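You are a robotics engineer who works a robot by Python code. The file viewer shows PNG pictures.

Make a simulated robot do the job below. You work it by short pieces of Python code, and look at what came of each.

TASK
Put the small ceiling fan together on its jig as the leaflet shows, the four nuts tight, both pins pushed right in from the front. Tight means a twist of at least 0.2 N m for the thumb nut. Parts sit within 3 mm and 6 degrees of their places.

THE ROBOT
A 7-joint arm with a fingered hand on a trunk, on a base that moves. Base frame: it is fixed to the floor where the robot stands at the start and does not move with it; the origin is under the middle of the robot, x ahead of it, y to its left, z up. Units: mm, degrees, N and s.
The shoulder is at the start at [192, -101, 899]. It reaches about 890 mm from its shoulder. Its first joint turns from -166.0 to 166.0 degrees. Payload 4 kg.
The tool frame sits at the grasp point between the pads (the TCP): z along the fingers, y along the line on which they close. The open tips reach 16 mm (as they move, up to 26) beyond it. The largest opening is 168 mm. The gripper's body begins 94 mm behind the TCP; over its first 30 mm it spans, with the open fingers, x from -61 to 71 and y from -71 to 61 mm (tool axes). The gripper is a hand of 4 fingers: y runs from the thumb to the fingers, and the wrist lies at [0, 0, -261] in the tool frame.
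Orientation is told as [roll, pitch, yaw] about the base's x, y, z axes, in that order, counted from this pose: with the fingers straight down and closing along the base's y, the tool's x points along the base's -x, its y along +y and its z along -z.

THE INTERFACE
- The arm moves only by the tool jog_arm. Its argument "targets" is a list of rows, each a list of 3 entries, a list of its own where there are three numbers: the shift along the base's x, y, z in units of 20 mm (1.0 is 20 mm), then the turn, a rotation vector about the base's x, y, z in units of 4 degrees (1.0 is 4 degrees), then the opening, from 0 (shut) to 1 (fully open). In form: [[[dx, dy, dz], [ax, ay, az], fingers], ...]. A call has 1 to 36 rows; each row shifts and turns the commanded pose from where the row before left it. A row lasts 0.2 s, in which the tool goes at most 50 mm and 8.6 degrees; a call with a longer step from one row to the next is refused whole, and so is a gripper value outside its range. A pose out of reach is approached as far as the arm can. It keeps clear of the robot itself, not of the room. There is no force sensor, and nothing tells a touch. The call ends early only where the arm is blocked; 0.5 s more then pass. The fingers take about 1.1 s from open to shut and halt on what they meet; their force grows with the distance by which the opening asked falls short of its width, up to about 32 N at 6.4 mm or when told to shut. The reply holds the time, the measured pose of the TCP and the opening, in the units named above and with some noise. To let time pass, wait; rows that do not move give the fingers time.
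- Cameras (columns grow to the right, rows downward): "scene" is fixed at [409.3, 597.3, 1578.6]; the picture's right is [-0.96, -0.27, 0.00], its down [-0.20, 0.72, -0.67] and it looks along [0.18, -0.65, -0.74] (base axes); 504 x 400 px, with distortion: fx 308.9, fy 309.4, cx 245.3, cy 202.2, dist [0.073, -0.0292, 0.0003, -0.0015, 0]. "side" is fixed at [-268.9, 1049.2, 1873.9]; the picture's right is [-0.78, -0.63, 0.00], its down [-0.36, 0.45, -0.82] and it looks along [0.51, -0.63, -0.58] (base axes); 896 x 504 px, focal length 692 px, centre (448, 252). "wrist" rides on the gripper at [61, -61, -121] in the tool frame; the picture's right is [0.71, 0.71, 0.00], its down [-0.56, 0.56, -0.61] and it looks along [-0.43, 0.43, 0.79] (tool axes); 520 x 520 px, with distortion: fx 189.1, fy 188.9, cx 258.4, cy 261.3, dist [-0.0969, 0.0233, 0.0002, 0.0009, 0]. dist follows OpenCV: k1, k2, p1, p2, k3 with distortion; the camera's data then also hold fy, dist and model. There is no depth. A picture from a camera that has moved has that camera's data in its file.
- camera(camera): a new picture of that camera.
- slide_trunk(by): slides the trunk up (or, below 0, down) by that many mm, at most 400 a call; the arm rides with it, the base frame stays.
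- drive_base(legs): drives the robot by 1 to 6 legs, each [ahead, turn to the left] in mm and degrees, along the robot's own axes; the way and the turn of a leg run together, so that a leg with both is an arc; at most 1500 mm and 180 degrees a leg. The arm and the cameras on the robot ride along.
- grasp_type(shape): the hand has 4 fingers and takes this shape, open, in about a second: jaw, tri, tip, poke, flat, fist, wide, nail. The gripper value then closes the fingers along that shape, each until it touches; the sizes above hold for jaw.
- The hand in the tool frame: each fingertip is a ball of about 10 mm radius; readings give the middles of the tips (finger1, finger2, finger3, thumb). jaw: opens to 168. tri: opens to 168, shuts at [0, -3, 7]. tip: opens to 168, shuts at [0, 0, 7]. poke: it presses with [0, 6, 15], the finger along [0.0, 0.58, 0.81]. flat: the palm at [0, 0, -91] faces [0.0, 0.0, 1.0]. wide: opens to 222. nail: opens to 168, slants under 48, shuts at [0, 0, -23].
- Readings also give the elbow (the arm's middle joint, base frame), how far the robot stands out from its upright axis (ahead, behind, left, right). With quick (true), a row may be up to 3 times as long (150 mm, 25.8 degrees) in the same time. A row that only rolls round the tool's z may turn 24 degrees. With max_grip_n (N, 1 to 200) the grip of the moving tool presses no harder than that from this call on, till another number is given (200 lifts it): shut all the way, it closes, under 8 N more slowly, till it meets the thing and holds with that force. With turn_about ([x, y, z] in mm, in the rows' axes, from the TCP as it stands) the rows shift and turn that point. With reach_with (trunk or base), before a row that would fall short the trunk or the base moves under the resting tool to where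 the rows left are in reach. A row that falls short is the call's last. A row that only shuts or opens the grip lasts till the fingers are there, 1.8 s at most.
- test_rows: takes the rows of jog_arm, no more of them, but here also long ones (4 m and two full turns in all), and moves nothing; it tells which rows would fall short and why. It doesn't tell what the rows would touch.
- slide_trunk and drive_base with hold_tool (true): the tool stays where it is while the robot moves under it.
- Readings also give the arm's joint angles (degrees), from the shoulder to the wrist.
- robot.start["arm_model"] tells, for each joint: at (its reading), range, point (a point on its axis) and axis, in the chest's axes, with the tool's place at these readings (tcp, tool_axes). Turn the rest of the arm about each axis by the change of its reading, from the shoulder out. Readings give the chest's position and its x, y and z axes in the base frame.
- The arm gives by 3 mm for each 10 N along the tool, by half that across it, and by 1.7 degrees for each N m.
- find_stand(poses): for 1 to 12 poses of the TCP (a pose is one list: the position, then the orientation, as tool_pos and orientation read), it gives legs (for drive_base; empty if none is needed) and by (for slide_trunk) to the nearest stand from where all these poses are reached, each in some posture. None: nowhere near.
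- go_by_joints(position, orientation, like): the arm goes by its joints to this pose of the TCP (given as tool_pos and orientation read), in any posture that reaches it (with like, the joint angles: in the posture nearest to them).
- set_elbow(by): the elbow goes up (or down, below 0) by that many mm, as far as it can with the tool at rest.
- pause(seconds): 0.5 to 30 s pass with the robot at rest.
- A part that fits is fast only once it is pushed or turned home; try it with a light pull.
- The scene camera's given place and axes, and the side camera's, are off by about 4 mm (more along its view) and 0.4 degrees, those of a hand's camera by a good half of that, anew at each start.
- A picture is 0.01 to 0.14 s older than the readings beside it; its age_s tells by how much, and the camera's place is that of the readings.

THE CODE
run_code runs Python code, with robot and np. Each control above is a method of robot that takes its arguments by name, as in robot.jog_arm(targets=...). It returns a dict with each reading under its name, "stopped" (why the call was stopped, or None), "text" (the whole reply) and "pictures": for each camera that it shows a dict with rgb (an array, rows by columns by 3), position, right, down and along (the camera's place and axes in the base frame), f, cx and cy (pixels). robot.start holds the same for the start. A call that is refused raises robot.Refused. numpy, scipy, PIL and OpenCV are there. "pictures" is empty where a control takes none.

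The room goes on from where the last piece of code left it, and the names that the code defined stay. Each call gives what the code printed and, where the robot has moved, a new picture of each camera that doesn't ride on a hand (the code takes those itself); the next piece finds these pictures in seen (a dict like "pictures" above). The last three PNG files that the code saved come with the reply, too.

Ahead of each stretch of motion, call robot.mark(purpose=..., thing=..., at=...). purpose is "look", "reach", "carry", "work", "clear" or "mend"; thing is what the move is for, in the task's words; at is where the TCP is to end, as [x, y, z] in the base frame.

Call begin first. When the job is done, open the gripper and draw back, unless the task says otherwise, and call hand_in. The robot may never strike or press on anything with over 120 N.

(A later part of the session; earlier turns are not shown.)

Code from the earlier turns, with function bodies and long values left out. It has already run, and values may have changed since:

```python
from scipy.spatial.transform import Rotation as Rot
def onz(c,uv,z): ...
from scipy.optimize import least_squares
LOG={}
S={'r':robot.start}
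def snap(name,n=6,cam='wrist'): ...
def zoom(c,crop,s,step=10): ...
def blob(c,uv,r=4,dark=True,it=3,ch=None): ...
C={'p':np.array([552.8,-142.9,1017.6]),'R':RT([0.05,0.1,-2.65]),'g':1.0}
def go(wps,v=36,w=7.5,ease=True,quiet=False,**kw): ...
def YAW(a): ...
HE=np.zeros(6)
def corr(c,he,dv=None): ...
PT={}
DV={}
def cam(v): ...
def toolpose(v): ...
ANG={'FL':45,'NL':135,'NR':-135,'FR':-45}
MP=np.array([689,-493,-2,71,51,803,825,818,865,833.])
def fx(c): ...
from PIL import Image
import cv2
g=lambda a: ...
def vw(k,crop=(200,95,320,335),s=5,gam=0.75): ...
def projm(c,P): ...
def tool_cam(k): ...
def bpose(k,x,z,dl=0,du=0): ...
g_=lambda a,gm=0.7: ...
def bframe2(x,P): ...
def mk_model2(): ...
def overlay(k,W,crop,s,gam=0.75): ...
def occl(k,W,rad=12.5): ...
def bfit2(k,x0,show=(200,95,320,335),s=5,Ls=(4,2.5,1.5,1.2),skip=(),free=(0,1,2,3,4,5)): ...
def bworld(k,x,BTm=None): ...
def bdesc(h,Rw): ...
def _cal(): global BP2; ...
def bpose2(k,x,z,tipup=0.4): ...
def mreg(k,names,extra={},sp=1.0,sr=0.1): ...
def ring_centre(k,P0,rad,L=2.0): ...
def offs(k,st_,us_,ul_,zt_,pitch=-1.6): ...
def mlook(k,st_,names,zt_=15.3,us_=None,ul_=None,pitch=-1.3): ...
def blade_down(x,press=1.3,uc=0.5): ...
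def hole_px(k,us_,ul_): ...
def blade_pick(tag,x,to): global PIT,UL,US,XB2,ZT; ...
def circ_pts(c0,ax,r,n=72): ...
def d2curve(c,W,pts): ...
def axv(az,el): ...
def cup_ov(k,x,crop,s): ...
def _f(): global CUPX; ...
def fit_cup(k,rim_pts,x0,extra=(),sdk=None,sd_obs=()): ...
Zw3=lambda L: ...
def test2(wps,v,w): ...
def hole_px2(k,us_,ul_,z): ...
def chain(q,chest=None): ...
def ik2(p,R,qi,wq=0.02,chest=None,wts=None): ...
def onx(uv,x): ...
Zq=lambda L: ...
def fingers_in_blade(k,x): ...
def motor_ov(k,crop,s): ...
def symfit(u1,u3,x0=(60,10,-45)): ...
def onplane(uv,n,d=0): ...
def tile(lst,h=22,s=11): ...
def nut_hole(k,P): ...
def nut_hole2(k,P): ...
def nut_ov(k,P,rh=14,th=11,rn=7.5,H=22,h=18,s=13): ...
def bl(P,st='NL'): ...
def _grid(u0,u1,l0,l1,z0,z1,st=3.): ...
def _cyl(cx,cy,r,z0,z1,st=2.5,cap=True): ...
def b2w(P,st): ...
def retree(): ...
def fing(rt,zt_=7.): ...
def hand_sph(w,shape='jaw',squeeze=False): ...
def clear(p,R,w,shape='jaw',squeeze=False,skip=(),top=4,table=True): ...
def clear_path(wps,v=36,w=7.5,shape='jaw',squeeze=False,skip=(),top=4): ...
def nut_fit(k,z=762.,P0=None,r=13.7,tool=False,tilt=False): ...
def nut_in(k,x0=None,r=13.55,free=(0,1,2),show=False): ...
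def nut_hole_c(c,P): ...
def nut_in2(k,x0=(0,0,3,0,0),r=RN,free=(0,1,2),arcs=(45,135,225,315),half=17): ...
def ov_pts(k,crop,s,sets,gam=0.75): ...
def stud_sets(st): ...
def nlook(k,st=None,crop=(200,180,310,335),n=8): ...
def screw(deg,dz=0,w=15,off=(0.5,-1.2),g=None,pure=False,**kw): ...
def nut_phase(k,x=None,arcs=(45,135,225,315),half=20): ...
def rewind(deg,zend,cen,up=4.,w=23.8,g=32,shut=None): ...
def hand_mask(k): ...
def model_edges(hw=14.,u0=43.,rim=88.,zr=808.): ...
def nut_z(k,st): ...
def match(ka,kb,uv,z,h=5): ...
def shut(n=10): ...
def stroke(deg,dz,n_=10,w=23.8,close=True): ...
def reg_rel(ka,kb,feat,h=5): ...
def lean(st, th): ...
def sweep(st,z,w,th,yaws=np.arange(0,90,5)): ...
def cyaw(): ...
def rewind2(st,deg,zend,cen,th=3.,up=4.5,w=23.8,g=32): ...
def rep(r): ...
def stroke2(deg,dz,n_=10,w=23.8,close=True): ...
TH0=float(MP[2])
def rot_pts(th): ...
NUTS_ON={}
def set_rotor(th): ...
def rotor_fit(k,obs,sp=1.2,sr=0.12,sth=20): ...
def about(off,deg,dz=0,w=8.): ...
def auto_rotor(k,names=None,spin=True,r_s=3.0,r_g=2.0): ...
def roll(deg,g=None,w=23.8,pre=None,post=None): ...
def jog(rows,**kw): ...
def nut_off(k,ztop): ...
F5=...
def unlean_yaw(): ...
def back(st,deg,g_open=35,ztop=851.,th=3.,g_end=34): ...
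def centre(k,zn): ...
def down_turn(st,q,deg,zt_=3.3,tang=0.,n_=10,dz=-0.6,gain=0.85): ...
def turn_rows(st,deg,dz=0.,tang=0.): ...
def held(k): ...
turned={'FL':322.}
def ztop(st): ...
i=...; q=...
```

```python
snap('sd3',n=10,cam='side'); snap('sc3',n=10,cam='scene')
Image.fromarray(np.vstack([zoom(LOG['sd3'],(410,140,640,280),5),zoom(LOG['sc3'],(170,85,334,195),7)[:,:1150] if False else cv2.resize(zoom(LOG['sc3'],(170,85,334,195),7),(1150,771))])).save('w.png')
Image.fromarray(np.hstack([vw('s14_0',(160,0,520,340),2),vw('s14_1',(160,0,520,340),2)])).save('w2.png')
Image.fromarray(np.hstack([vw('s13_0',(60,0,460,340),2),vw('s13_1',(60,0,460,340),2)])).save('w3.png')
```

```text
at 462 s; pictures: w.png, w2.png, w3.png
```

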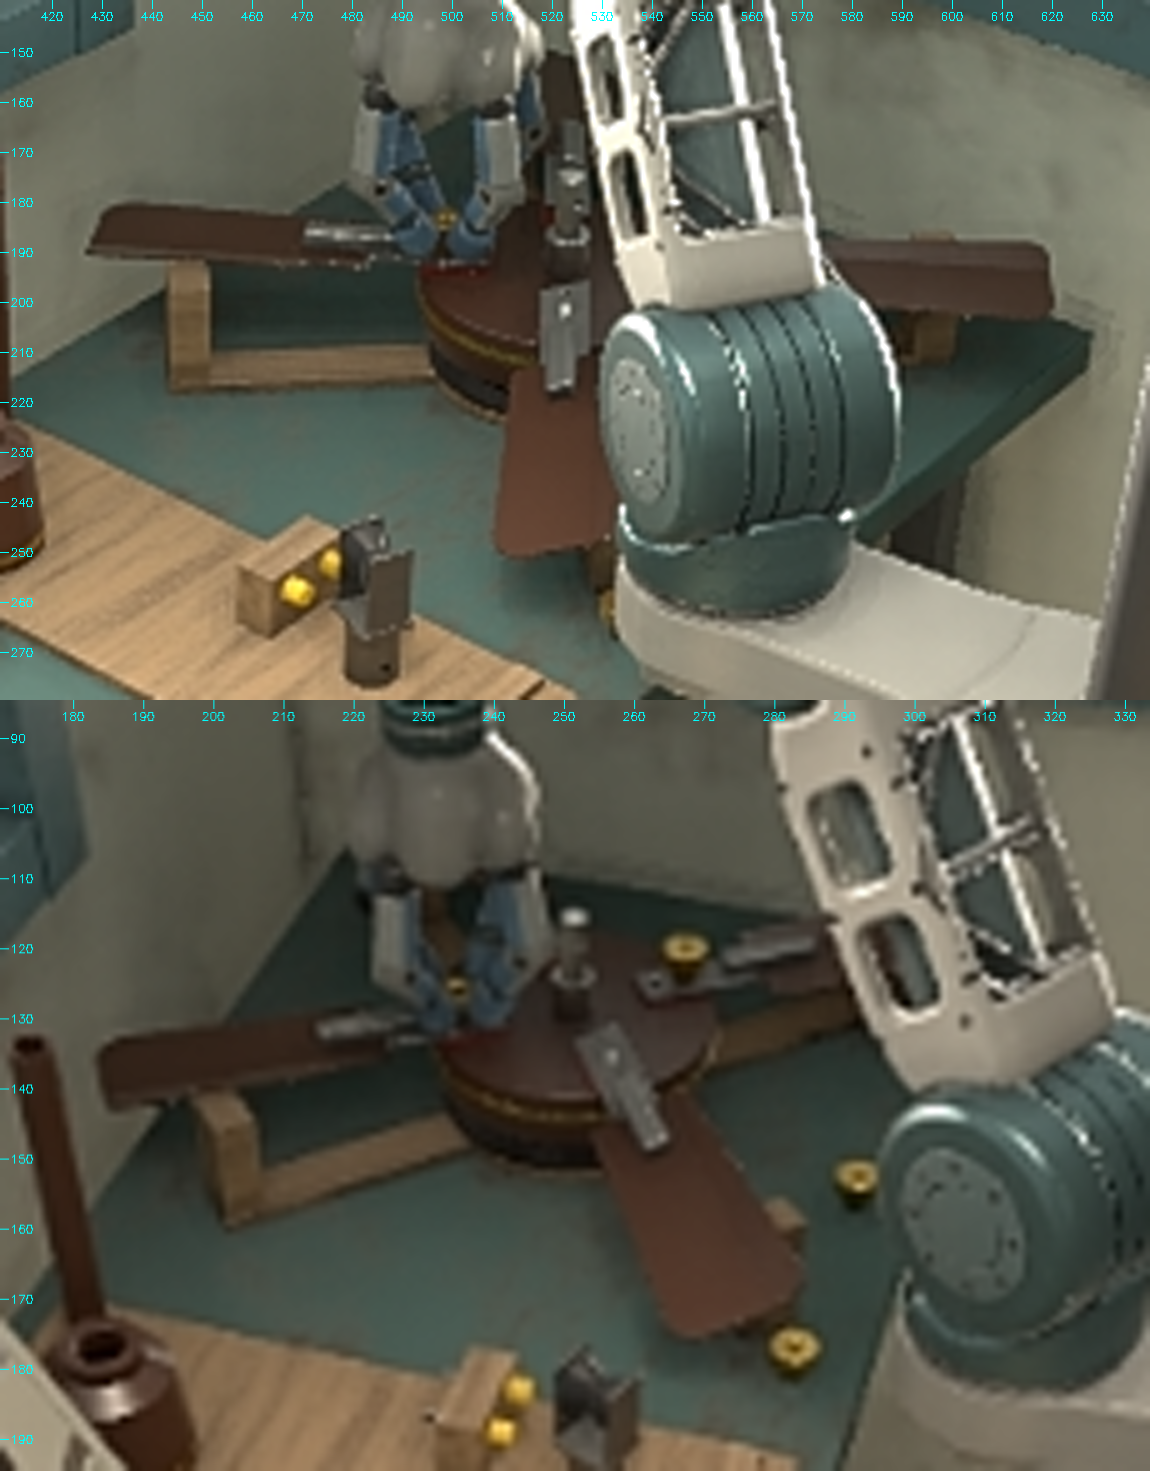

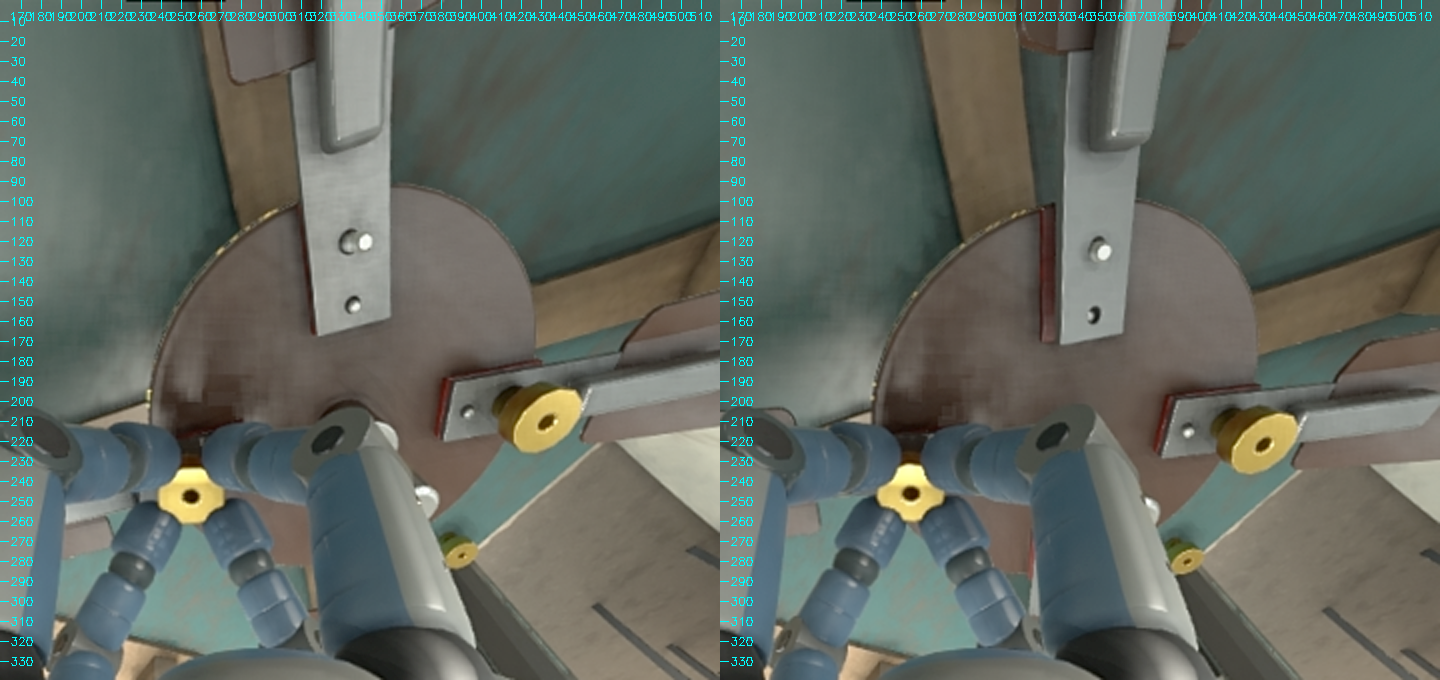

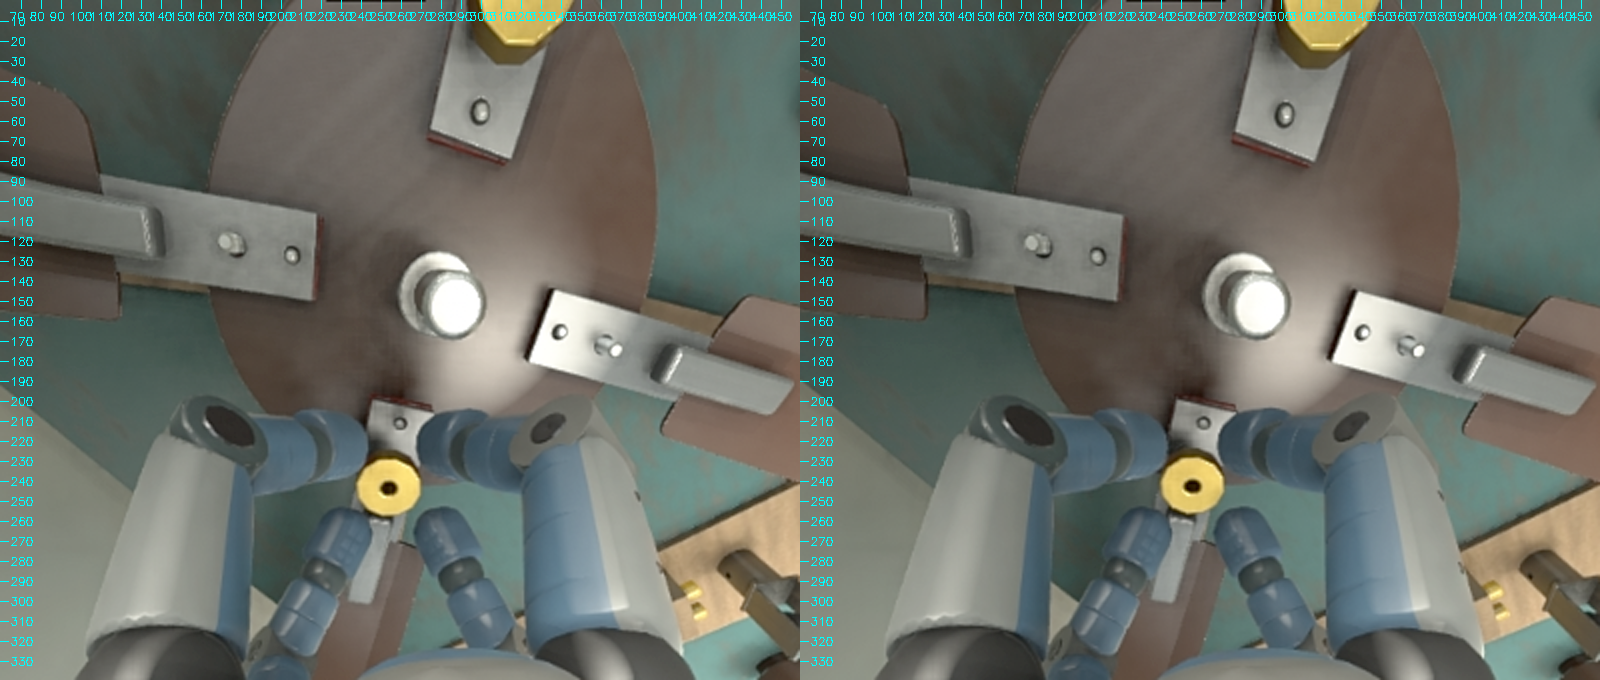

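```python
snap('t1',n=12); DV['t1']=np.zeros(6)
Image.fromarray(vw('t1',(295,0,415,185),7,0.7)).save('w.png')
Image.fromarray(vw('t1',(365,170,520,260),7,0.7)).save('w2.png')
Image.fromarray(np.hstack([zoom(LOG['sd3'],(500,185,560,275),10),zoom(LOG['sc3'],(240,110,300,200),10)])).save('w3.png')
```

```text
at 462 s; pictures: w.png, w2.png, w3.png
```

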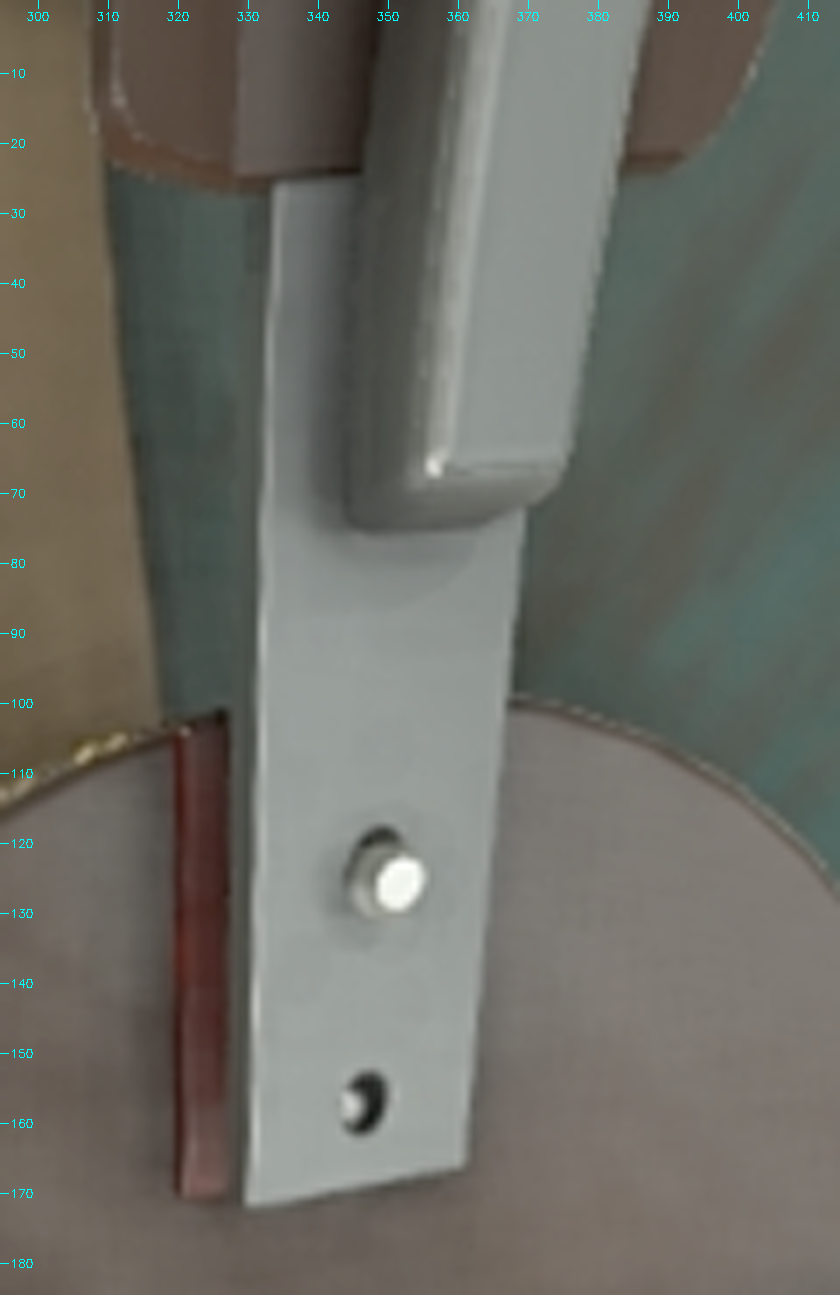

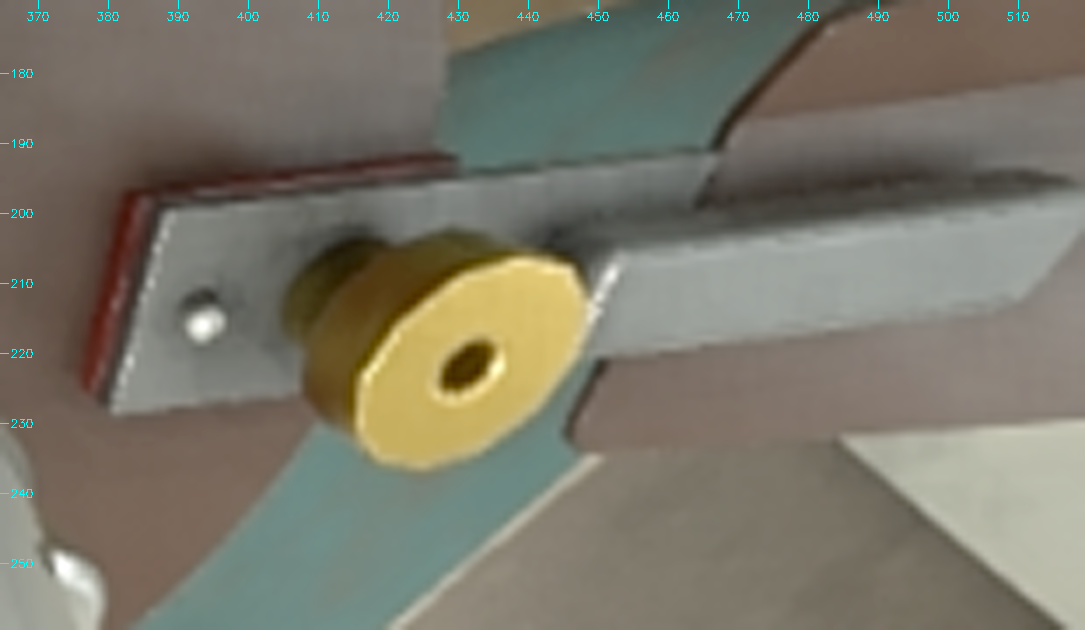

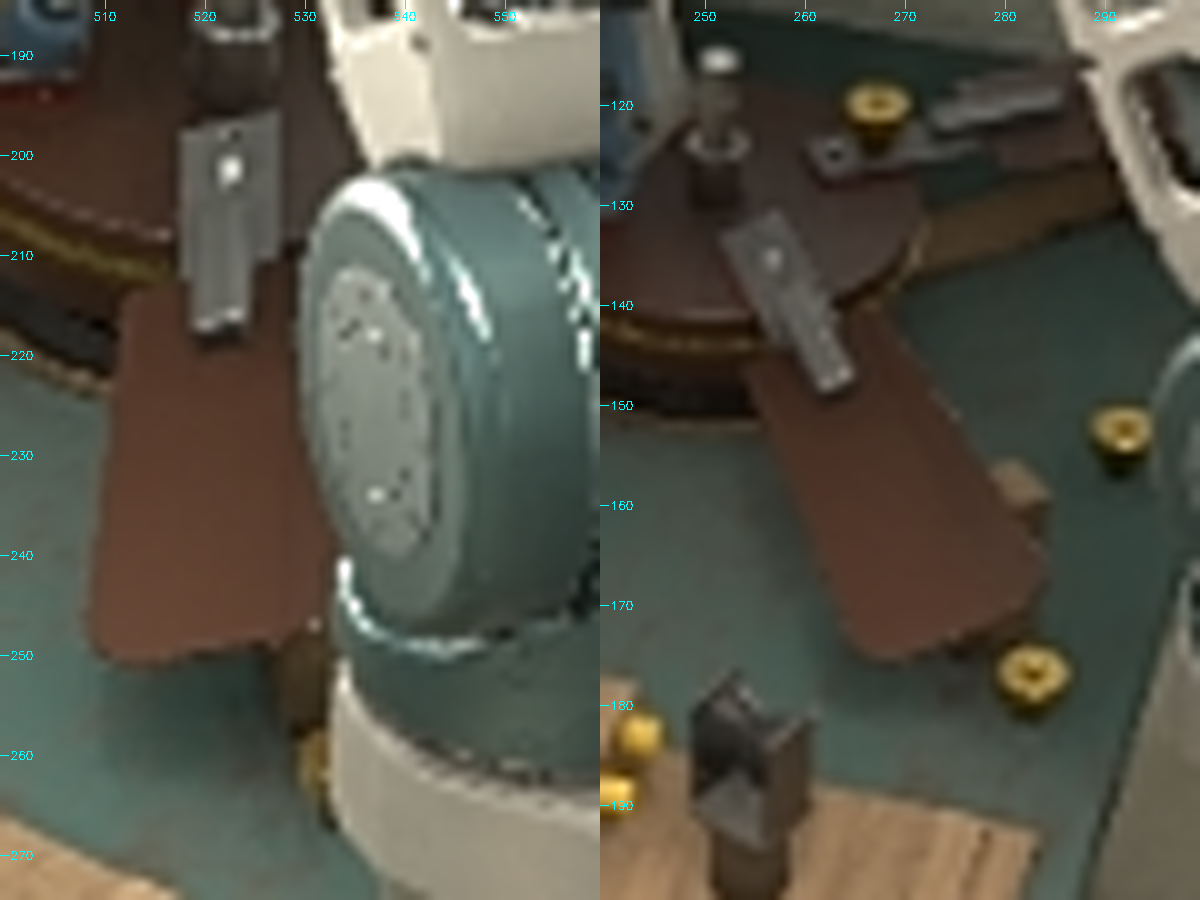

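```python
def rim_obs(k,zr=808.0,rr=87.7):
    pass
PT['nNR']=np.zeros(3)
def rot_pts2(th):
    D=rot_pts(th)
    for st,z in NUTS_ON.items(): D['n'+st]=np.r_[D['s'+st][:2],z]
    return D
_rp=rot_pts
def rotor_fit(k,obs,sp=1.2,sr=0.12,sth=20):
    def f(x):
        D=dict(PT); D.update(rot_pts2(x[6])); X=np.array([D[n] for n in obs]); U=np.array(list(obs.values()),float)
        return np.r_[x[:3]/sp,x[3:6]/sr,(x[6]-MP[2])/sth,((projm(corr(LOG[k],HE,x[:6]),X)-U)/0.4).ravel()]
    o=least_squares(f,np.r_[np.zeros(6),MP[2]],loss='soft_l1'); DV[k]=o.x[:6]; print('rotor',k,np.round(o.x,2).tolist(),np.round(o.fun[7:]*0.4,1).tolist()); return o.x[6]
NUTS_ON['FL']=838.8
th=rotor_fit('t1',{'sFR':(351.6,125.5),'gNR':(393.8,216.0),'nNR':(431.3,221.8),'nFL':(255.0,246.3),'gFR':(344.3,157.5)}); set_rotor(th)
def blade_fit(st,obs,x0=None):
    an=np.radians(ANG[st]+MP[2]); R0b=Rot.from_rotvec([0,0,an]).as_matrix(); o0=PT['h'+st]
    def W(x,Q): return o0+R0b@x[:3]+Q@(R0b@Rot.from_euler('xyz',x[3:6],degrees=True).as_matrix()).T
    def f(x): return np.r_[np.concatenate([(projm(c,W(x,np.array([q],float)))[0]-uv)/s for c,q,uv,s in obs]),x[:2]/1.0]
    o=least_squares(f,np.zeros(6) if x0 is None else x0,loss='soft_l1'); print(st,'du dl dz | roll pitch yaw',np.round(o.x,1).tolist(),np.round(o.fun,1).tolist()); return o.x,W
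c=cam('t1')
xFR,WFR=blade_fit('FR',[(c,(0,0,0),(348.8,124.5),.5),(c,(-20,0,0),(346.7,157),.4),(c,(-27.8,14,0),(329.7,172),.4),(c,(-27.8,-14,0),(361.2,166),.4),(c,(45,14,0),(333.7,25.5),1.5),(c,(27,6,10),(357,66.3),1),(c,(27,-7,10),(375,65.5),1),(c,(26,8,0),(345,75),1)])
for q in [(-20,0,-3),(-20,0,0),(15,-14,-3),(15,14,-3),(156,36.5,2),(156,17,-3),(215,0,0)]: print(q,bl(WFR(xFR,np.array([q],float))[0],'FR'))
sd,sc=fx(LOG['sd3']),fx(LOG['sc3'])
xNL,WNL=blade_fit('NL',[(sd,(-27.8,14,0),(527.2,195.7),.5),(sd,(-27.8,-14,0),(517.5,197.7),.5),(sd,(213,-36,0),(509,249.7),.7),(sd,(47,-30,0),(511.8,214),.7),(sd,(85,0,10),(521.5,216.8),.7),(sc,(-27.8,14,0),(257.3,130.3),.5),(sc,(-27.8,-14,0),(251.7,133),.5),(sc,(213,-36,0),(265.8,175),.7),(sc,(213,36,4.5),(284,167.3),.7),(sc,(85,0,10),(263,147.5),.7)])
for q in [(-20,0,-3),(-20,0,0),(15,-14,-3),(15,14,-3),(156,36.5,2),(156,17,-3),(215,0,0)]: print(q,bl(WNL(xNL,np.array([q],float))[0],'NL'))
print('post near edge in blade frame', 228*np.sin(np.radians(TH0-MP[2]))-18)
```

```text
rotor t1 [1.0, -1.27, 0.38, -0.02, -0.04, 0.01, -11.76] [0.3, -0.2, 0.6, -0.2, -0.6, 0.2, 0.0, 0.2, -0.4, 0.0]
FR du dl dz | roll pitch yaw [0.2, -1.2, 4.6, 16.3, 3.6, 0.6] [-0.0, 0.4, -0.0, 0.6, 0.1, -0.1, -0.3, -0.2, 0.6, 0.9, -0.2, -0.4, 1.0, -0.9, -4.0, -0.1, 0.2, -1.2]
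(-20, 0, -3) [ 52.2  -0.6 817.5]
(-20, 0, 0) [ 52.4  -1.4 820.4]
(15, -14, -3) [ 87.  -13.7 811.4]
(15, 14, -3) [ 87.3  13.2 819.2]
(156, 36.5, 2) [228.5  34.8 821.3]
(156, 17, -3) [228.   17.4 811.1]
(215, 0, 0) [286.9   0.9 805.5]
NL du dl dz | roll pitch yaw [-0.2, -0.3, 6.3, 16.4, 3.5, 0.3] [-0.1, 0.4, 0.7, -0.0, -0.8, 0.2, 0.3, -0.8, -0.3, -0.4, 0.4, 0.0, -0.8, 0.1, 0.9, 0.9, 0.4, -0.4, 0.2, 0.1, -0.2, -0.3]
(-20, 0, -3) [ 51.9   0.4 819.1]
(-20, 0, 0) [ 52.1  -0.4 822. ]
(15, -14, -3) [ 86.7 -12.8 813.1]
(15, 14, -3) [ 87.   14.1 820.9]
(156, 36.5, 2) [228.3  35.  823.6]
(156, 17, -3) [227.8  17.7 813.3]
(215, 0, 0) [286.6   0.9 807.8]
post near edge in blade frame 21.312449721361077
at 462 s; pictures: none, as the robot has not moved
```

```python
rotor_fit('t1',{'sFR':(351.6,125.5),'gNR':(393.8,216.0),'nNR':(431.3,221.8),'gFR':(344.3,157.5)}); print(nut_z('t1','FL'),C['p'])
def arc(st,dth,n,dz=0.):
    out=[]; a0=np.radians(ANG[st]+MP[2]); s0=MP[3]*np.array([np.cos(a0),np.sin(a0),0])
    for i in range(1,n+1):
        a=a0+np.radians(dth*i/n); out.append(dict(p=C['p']+MP[3]*np.array([np.cos(a),np.sin(a),0])-s0+[0,0,dz*i/n],n=1))
    return out
robot.mark(purpose='mend',thing='blades',at=[742,-442,841])
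go(arc('FL',4.0,6,0.8),ease=False,max_grip_n=10)
snap('t2',n=8); DV['t2']=np.zeros(6); print(nut_in2('t2'),S['r']['fingertips'])
Image.fromarray(vw('t2',(200,0,500,300),4,0.7)).save('w.png')
snap('sd4',n=6,cam='side'); Image.fromarray(zoom(LOG['sd4'],(410,140,640,280),5)).save('w2.png')
```

```text
rotor t1 [1.01, -1.3, 0.0, -0.03, -0.02, 0.01, -11.63] [0.2, -0.2, 0.8, -0.2, -0.2, 0.2, -0.5, 0.1]
(np.float64(838.07), 0.06, [750.18, -452.38, 841.39]) [ 746.8 -446.5  840.2]
t 463.5 pos [747.0, -449.2, 841.8] ori [0.7, 2.5, 70.4] err [ 3.1 -6.8  0.8] [-0.3 -0.9 -0.6] w 23.3 q [-5.7, 36.9, 29.9, 84.2, 6.5, 65.8, 159.7] cz 978.7
([0.38, -3.13, 5.13, 0.0, 0.0], [253.39, 244.13], 0.19) [[19.0, 0.2, 4.8], [-1.0, 15.9, 5.0], [-17.2, -0.3, 6.0], [-0.4, -21.7, 6.7]]
at 464 s; pictures: scene, side, w.png, w2.png
```

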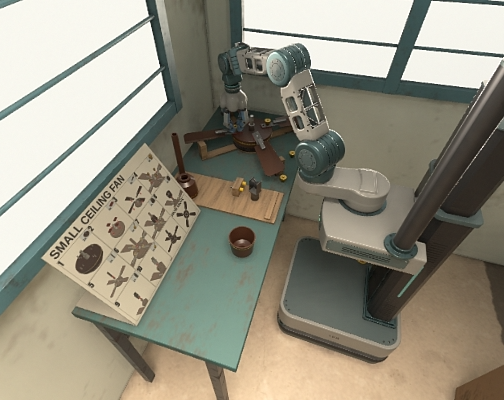

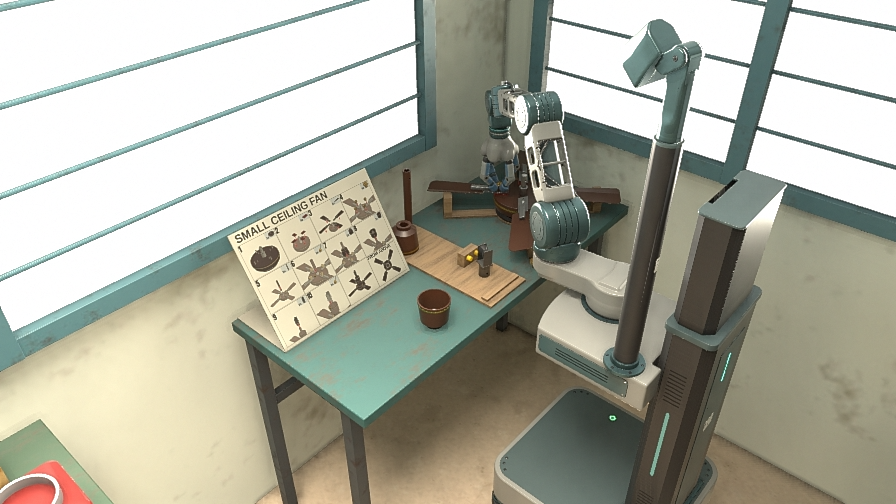

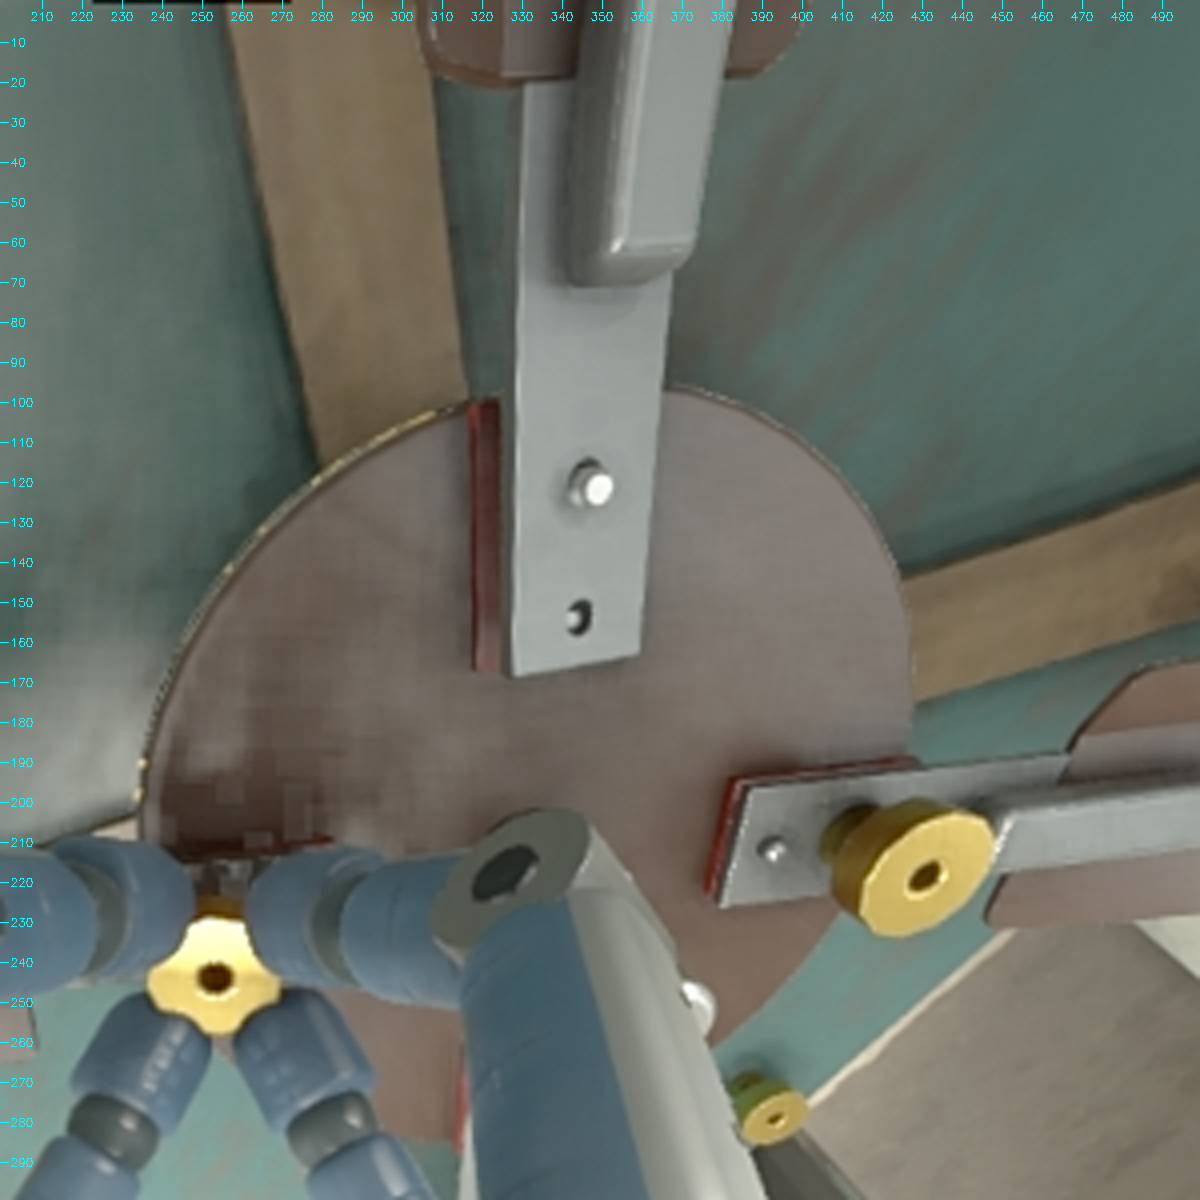

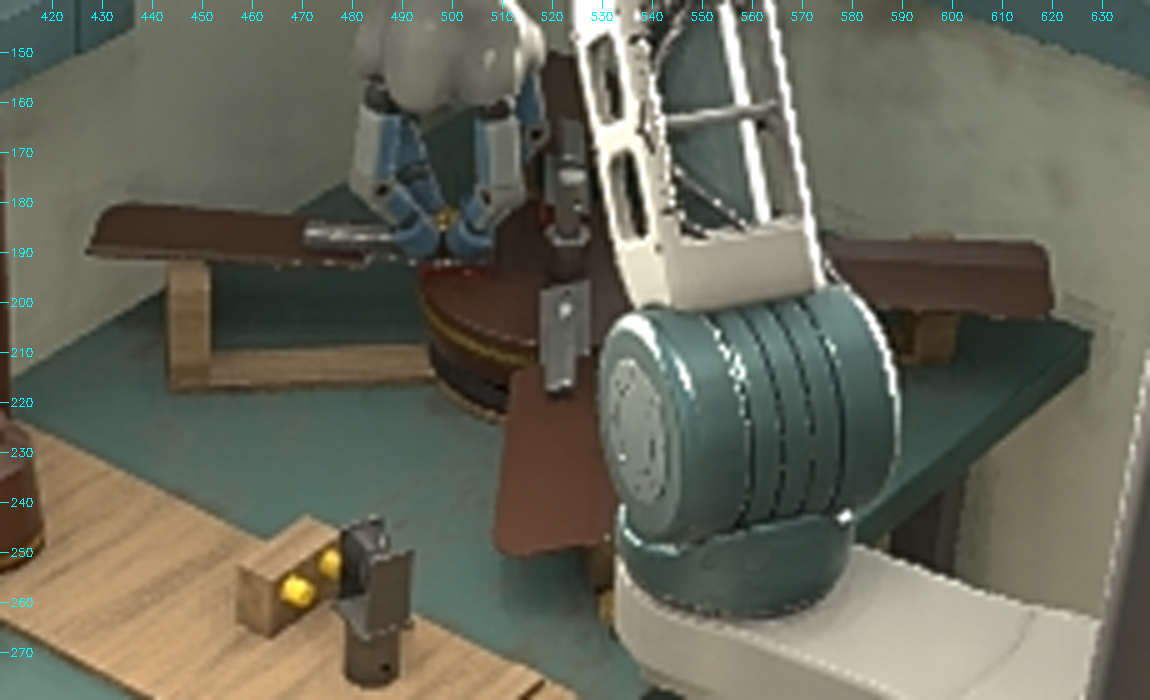

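```python
go([dict(d=[3.6,-5.6,0],n=3),dict(d=[0,0,0],n=1)],ease=False,max_grip_n=10)
snap('t3',n=10); DV['t3']=np.zeros(6); print(nut_in2('t3'),S['r']['fingertips'])
snap('sd5',n=16,cam='side'); snap('sc5',n=16,cam='scene')
def outline(st,dyaw=0,roll=0,pitch=0,dz=0):
    u=np.linspace(46,208,28); hw=31+7.7*(u-46)/170
    Q=np.vstack([np.c_[u,hw,0*u+4.5],np.c_[u,-hw,0*u],np.c_[u,0.45*hw,0*u],np.c_[np.full(12,215.5),np.linspace(-31,31,12),np.clip((np.linspace(-31,31,12)-17)/21*4.5,0,9)]])
    an=np.radians(ANG[st]+MP[2]); R=Rot.from_rotvec([0,0,an]).as_matrix()@Rot.from_euler('xyz',[roll,pitch,dyaw],degrees=True).as_matrix()
    return PT['h'+st]+[0,0,dz]+Q@R.T
def post_pts(st):
    th=MP[2]; MP[2]=TH0; l=np.linspace(-18,18,10); u=np.linspace(216,240,7)
    P=b2w(np.vstack([np.c_[0*l+216,l,0*l+812],np.c_[0*l+240,l,0*l+812],np.c_[u,0*u+18,0*u+812],np.c_[u,0*u-18,0*u+812]]),st); MP[2]=th; return P
def fov(c,crop,s,sets):
    a=(255*(zoom(c,crop,s,10)/255.)**0.7).astype('uint8').copy()
    for P,col in sets:
        for q in projm(c,P): cv2.circle(a,(int(round((q[0]+.5-crop[0])*s)),int(round((q[1]+.5-crop[1])*s))),1,col,-1)
    return a
sd,sc=fx(LOG['sd5']),fx(LOG['sc5'])
sets=[(outline(st),(255,255,0)) for st in ANG]+[(post_pts(st),(0,255,0)) for st in ANG]
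Image.fromarray(np.vstack([fov(sd,(420,170,510,225),14,sets),fov(sd,(545,170,635,225),14,sets)])).save('w.png')
Image.fromarray(fov(sc,(175,110,265,170),14,sets)).save('w2.png')
Image.fromarray(ov_pts('t3',(0,100,520,330),2,[(outline(st),(255,255,0)) for st in ('FL','NR')])).save('w3.png')
```

```text
t 464.9 pos [748.3, -450.6, 843.1] ori [1.4, 2.3, 70.6] err [ 0.8 -2.6  2.1] [ 0.2 -0.3 -0.4] w 23.4 q [-5.0, 36.2, 30.9, 82.8, 6.6, 66.9, 159.5] cz 978.7
([-0.84, -1.66, 5.5, 0.0, 0.0], [253.63, 245.63], 0.24) [[18.4, 0.3, 5.3], [0.2, 16.9, 5.6], [-19.2, -0.5, 6.1], [0.1, -21.5, 6.2]]
at 465 s; pictures: scene, side, w.png, w2.png, w3.png
```

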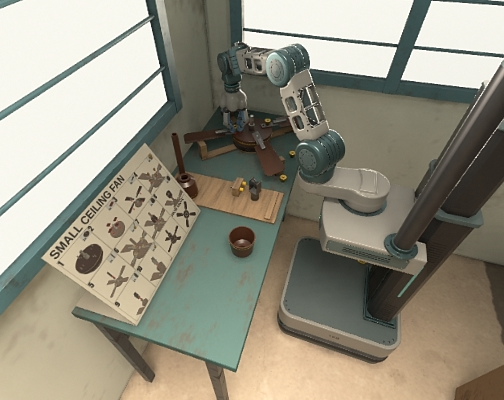

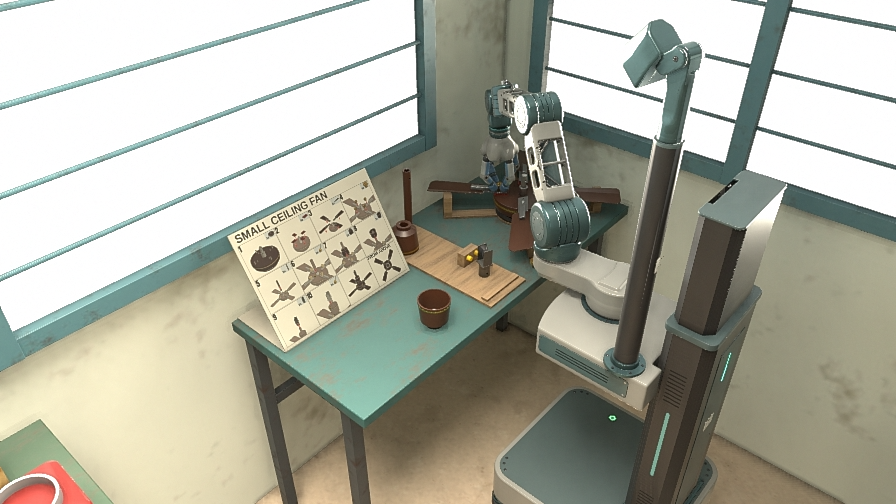

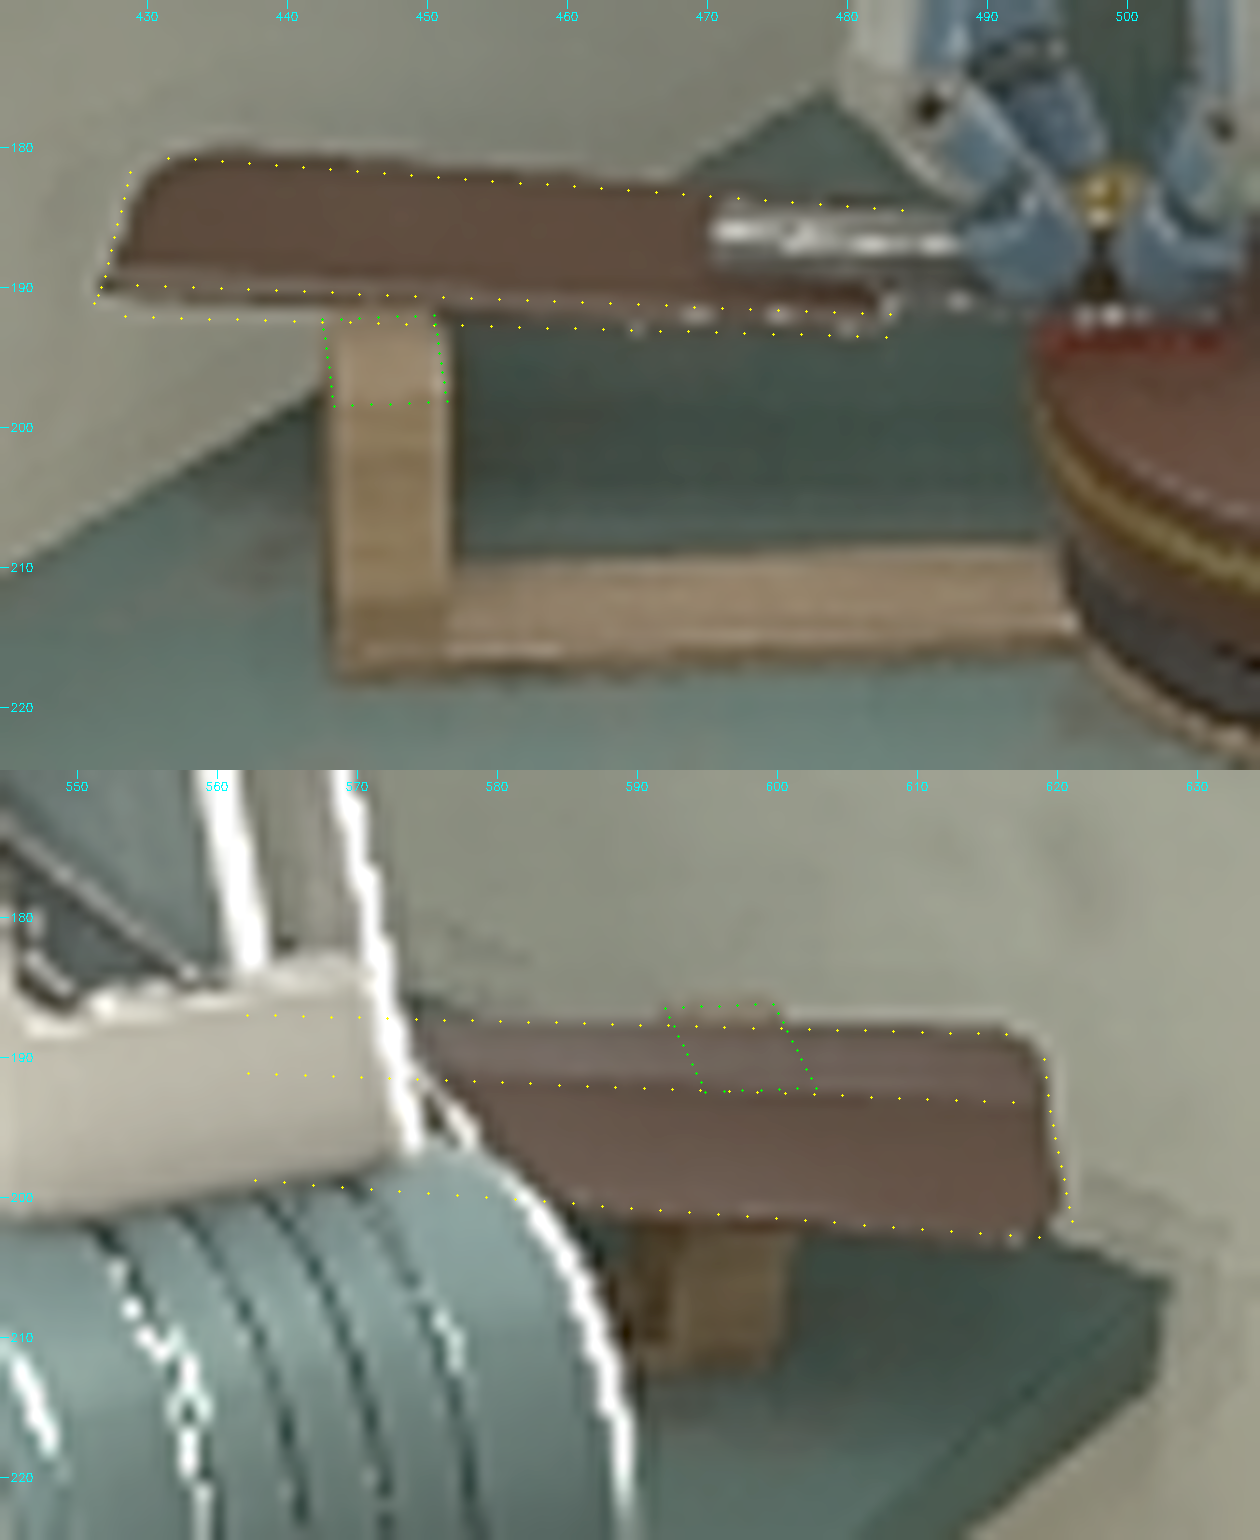

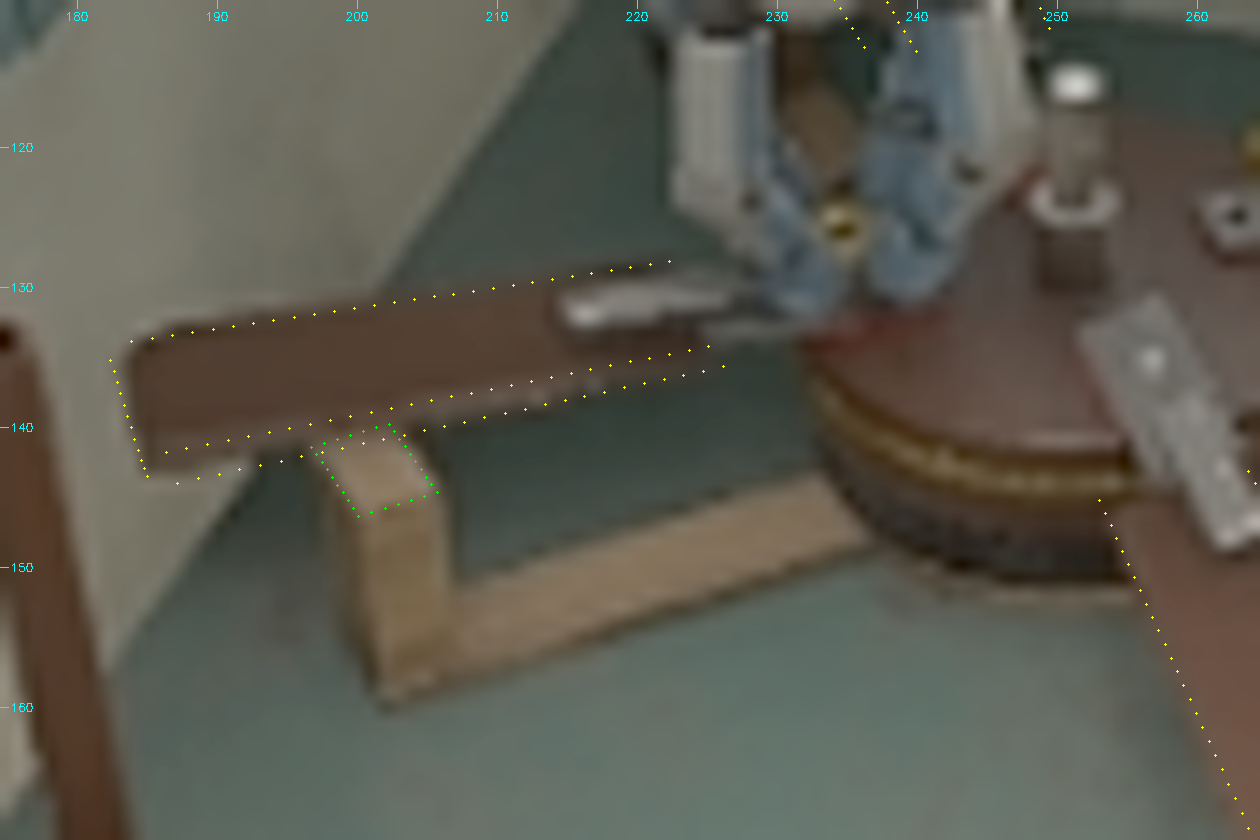

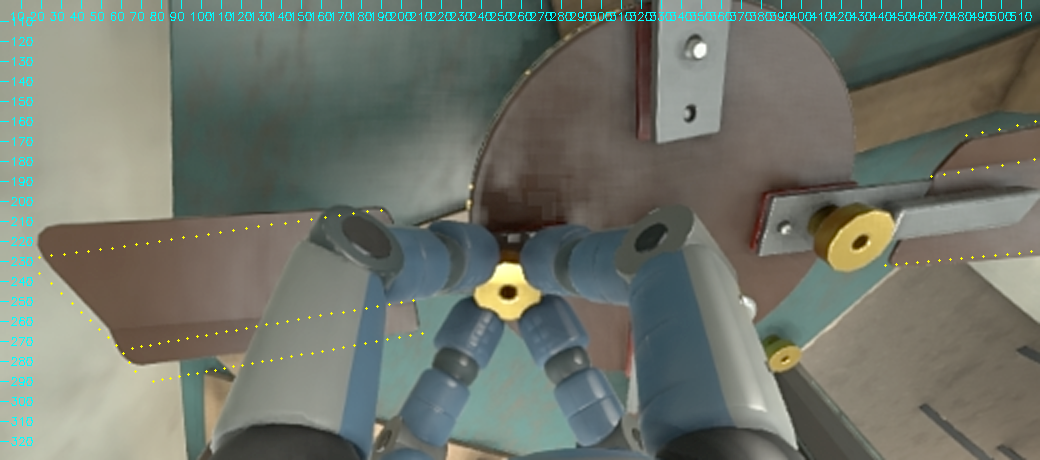

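```python
Image.fromarray(vw('t3',(5,190,225,320),6,0.7)).save('w.png')
Image.fromarray(vw('t2',(5,190,225,320),6,0.7)).save('w2.png')
c=cam('t3')
obs={n:blob(c,uv,r=r_,dark=dk) for n,uv,r_,dk in [('sFR',(349.5,124),5,False),('gNR',(392.5,214.5),3,False),('nNR',(430,221),5,True)]}; obs['nFL']=(253.6,245.6); print(obs)
NUTS_ON['FL']=838.2
set_rotor(rotor_fit('t3',obs))
```

```text
{'sFR': array([349.7, 124.7]), 'gNR': array([392.2, 214.5]), 'nNR': array([429.6, 220.5]), 'nFL': (253.6, 245.6)}
rotor t3 [1.49, -0.51, -0.56, -0.01, -0.02, 0.0, -11.46] [-0.2, -0.2, 0.8, -0.0, -0.4, 0.2, 0.1, -0.0]
at 465 s; pictures: w.png, w2.png
```

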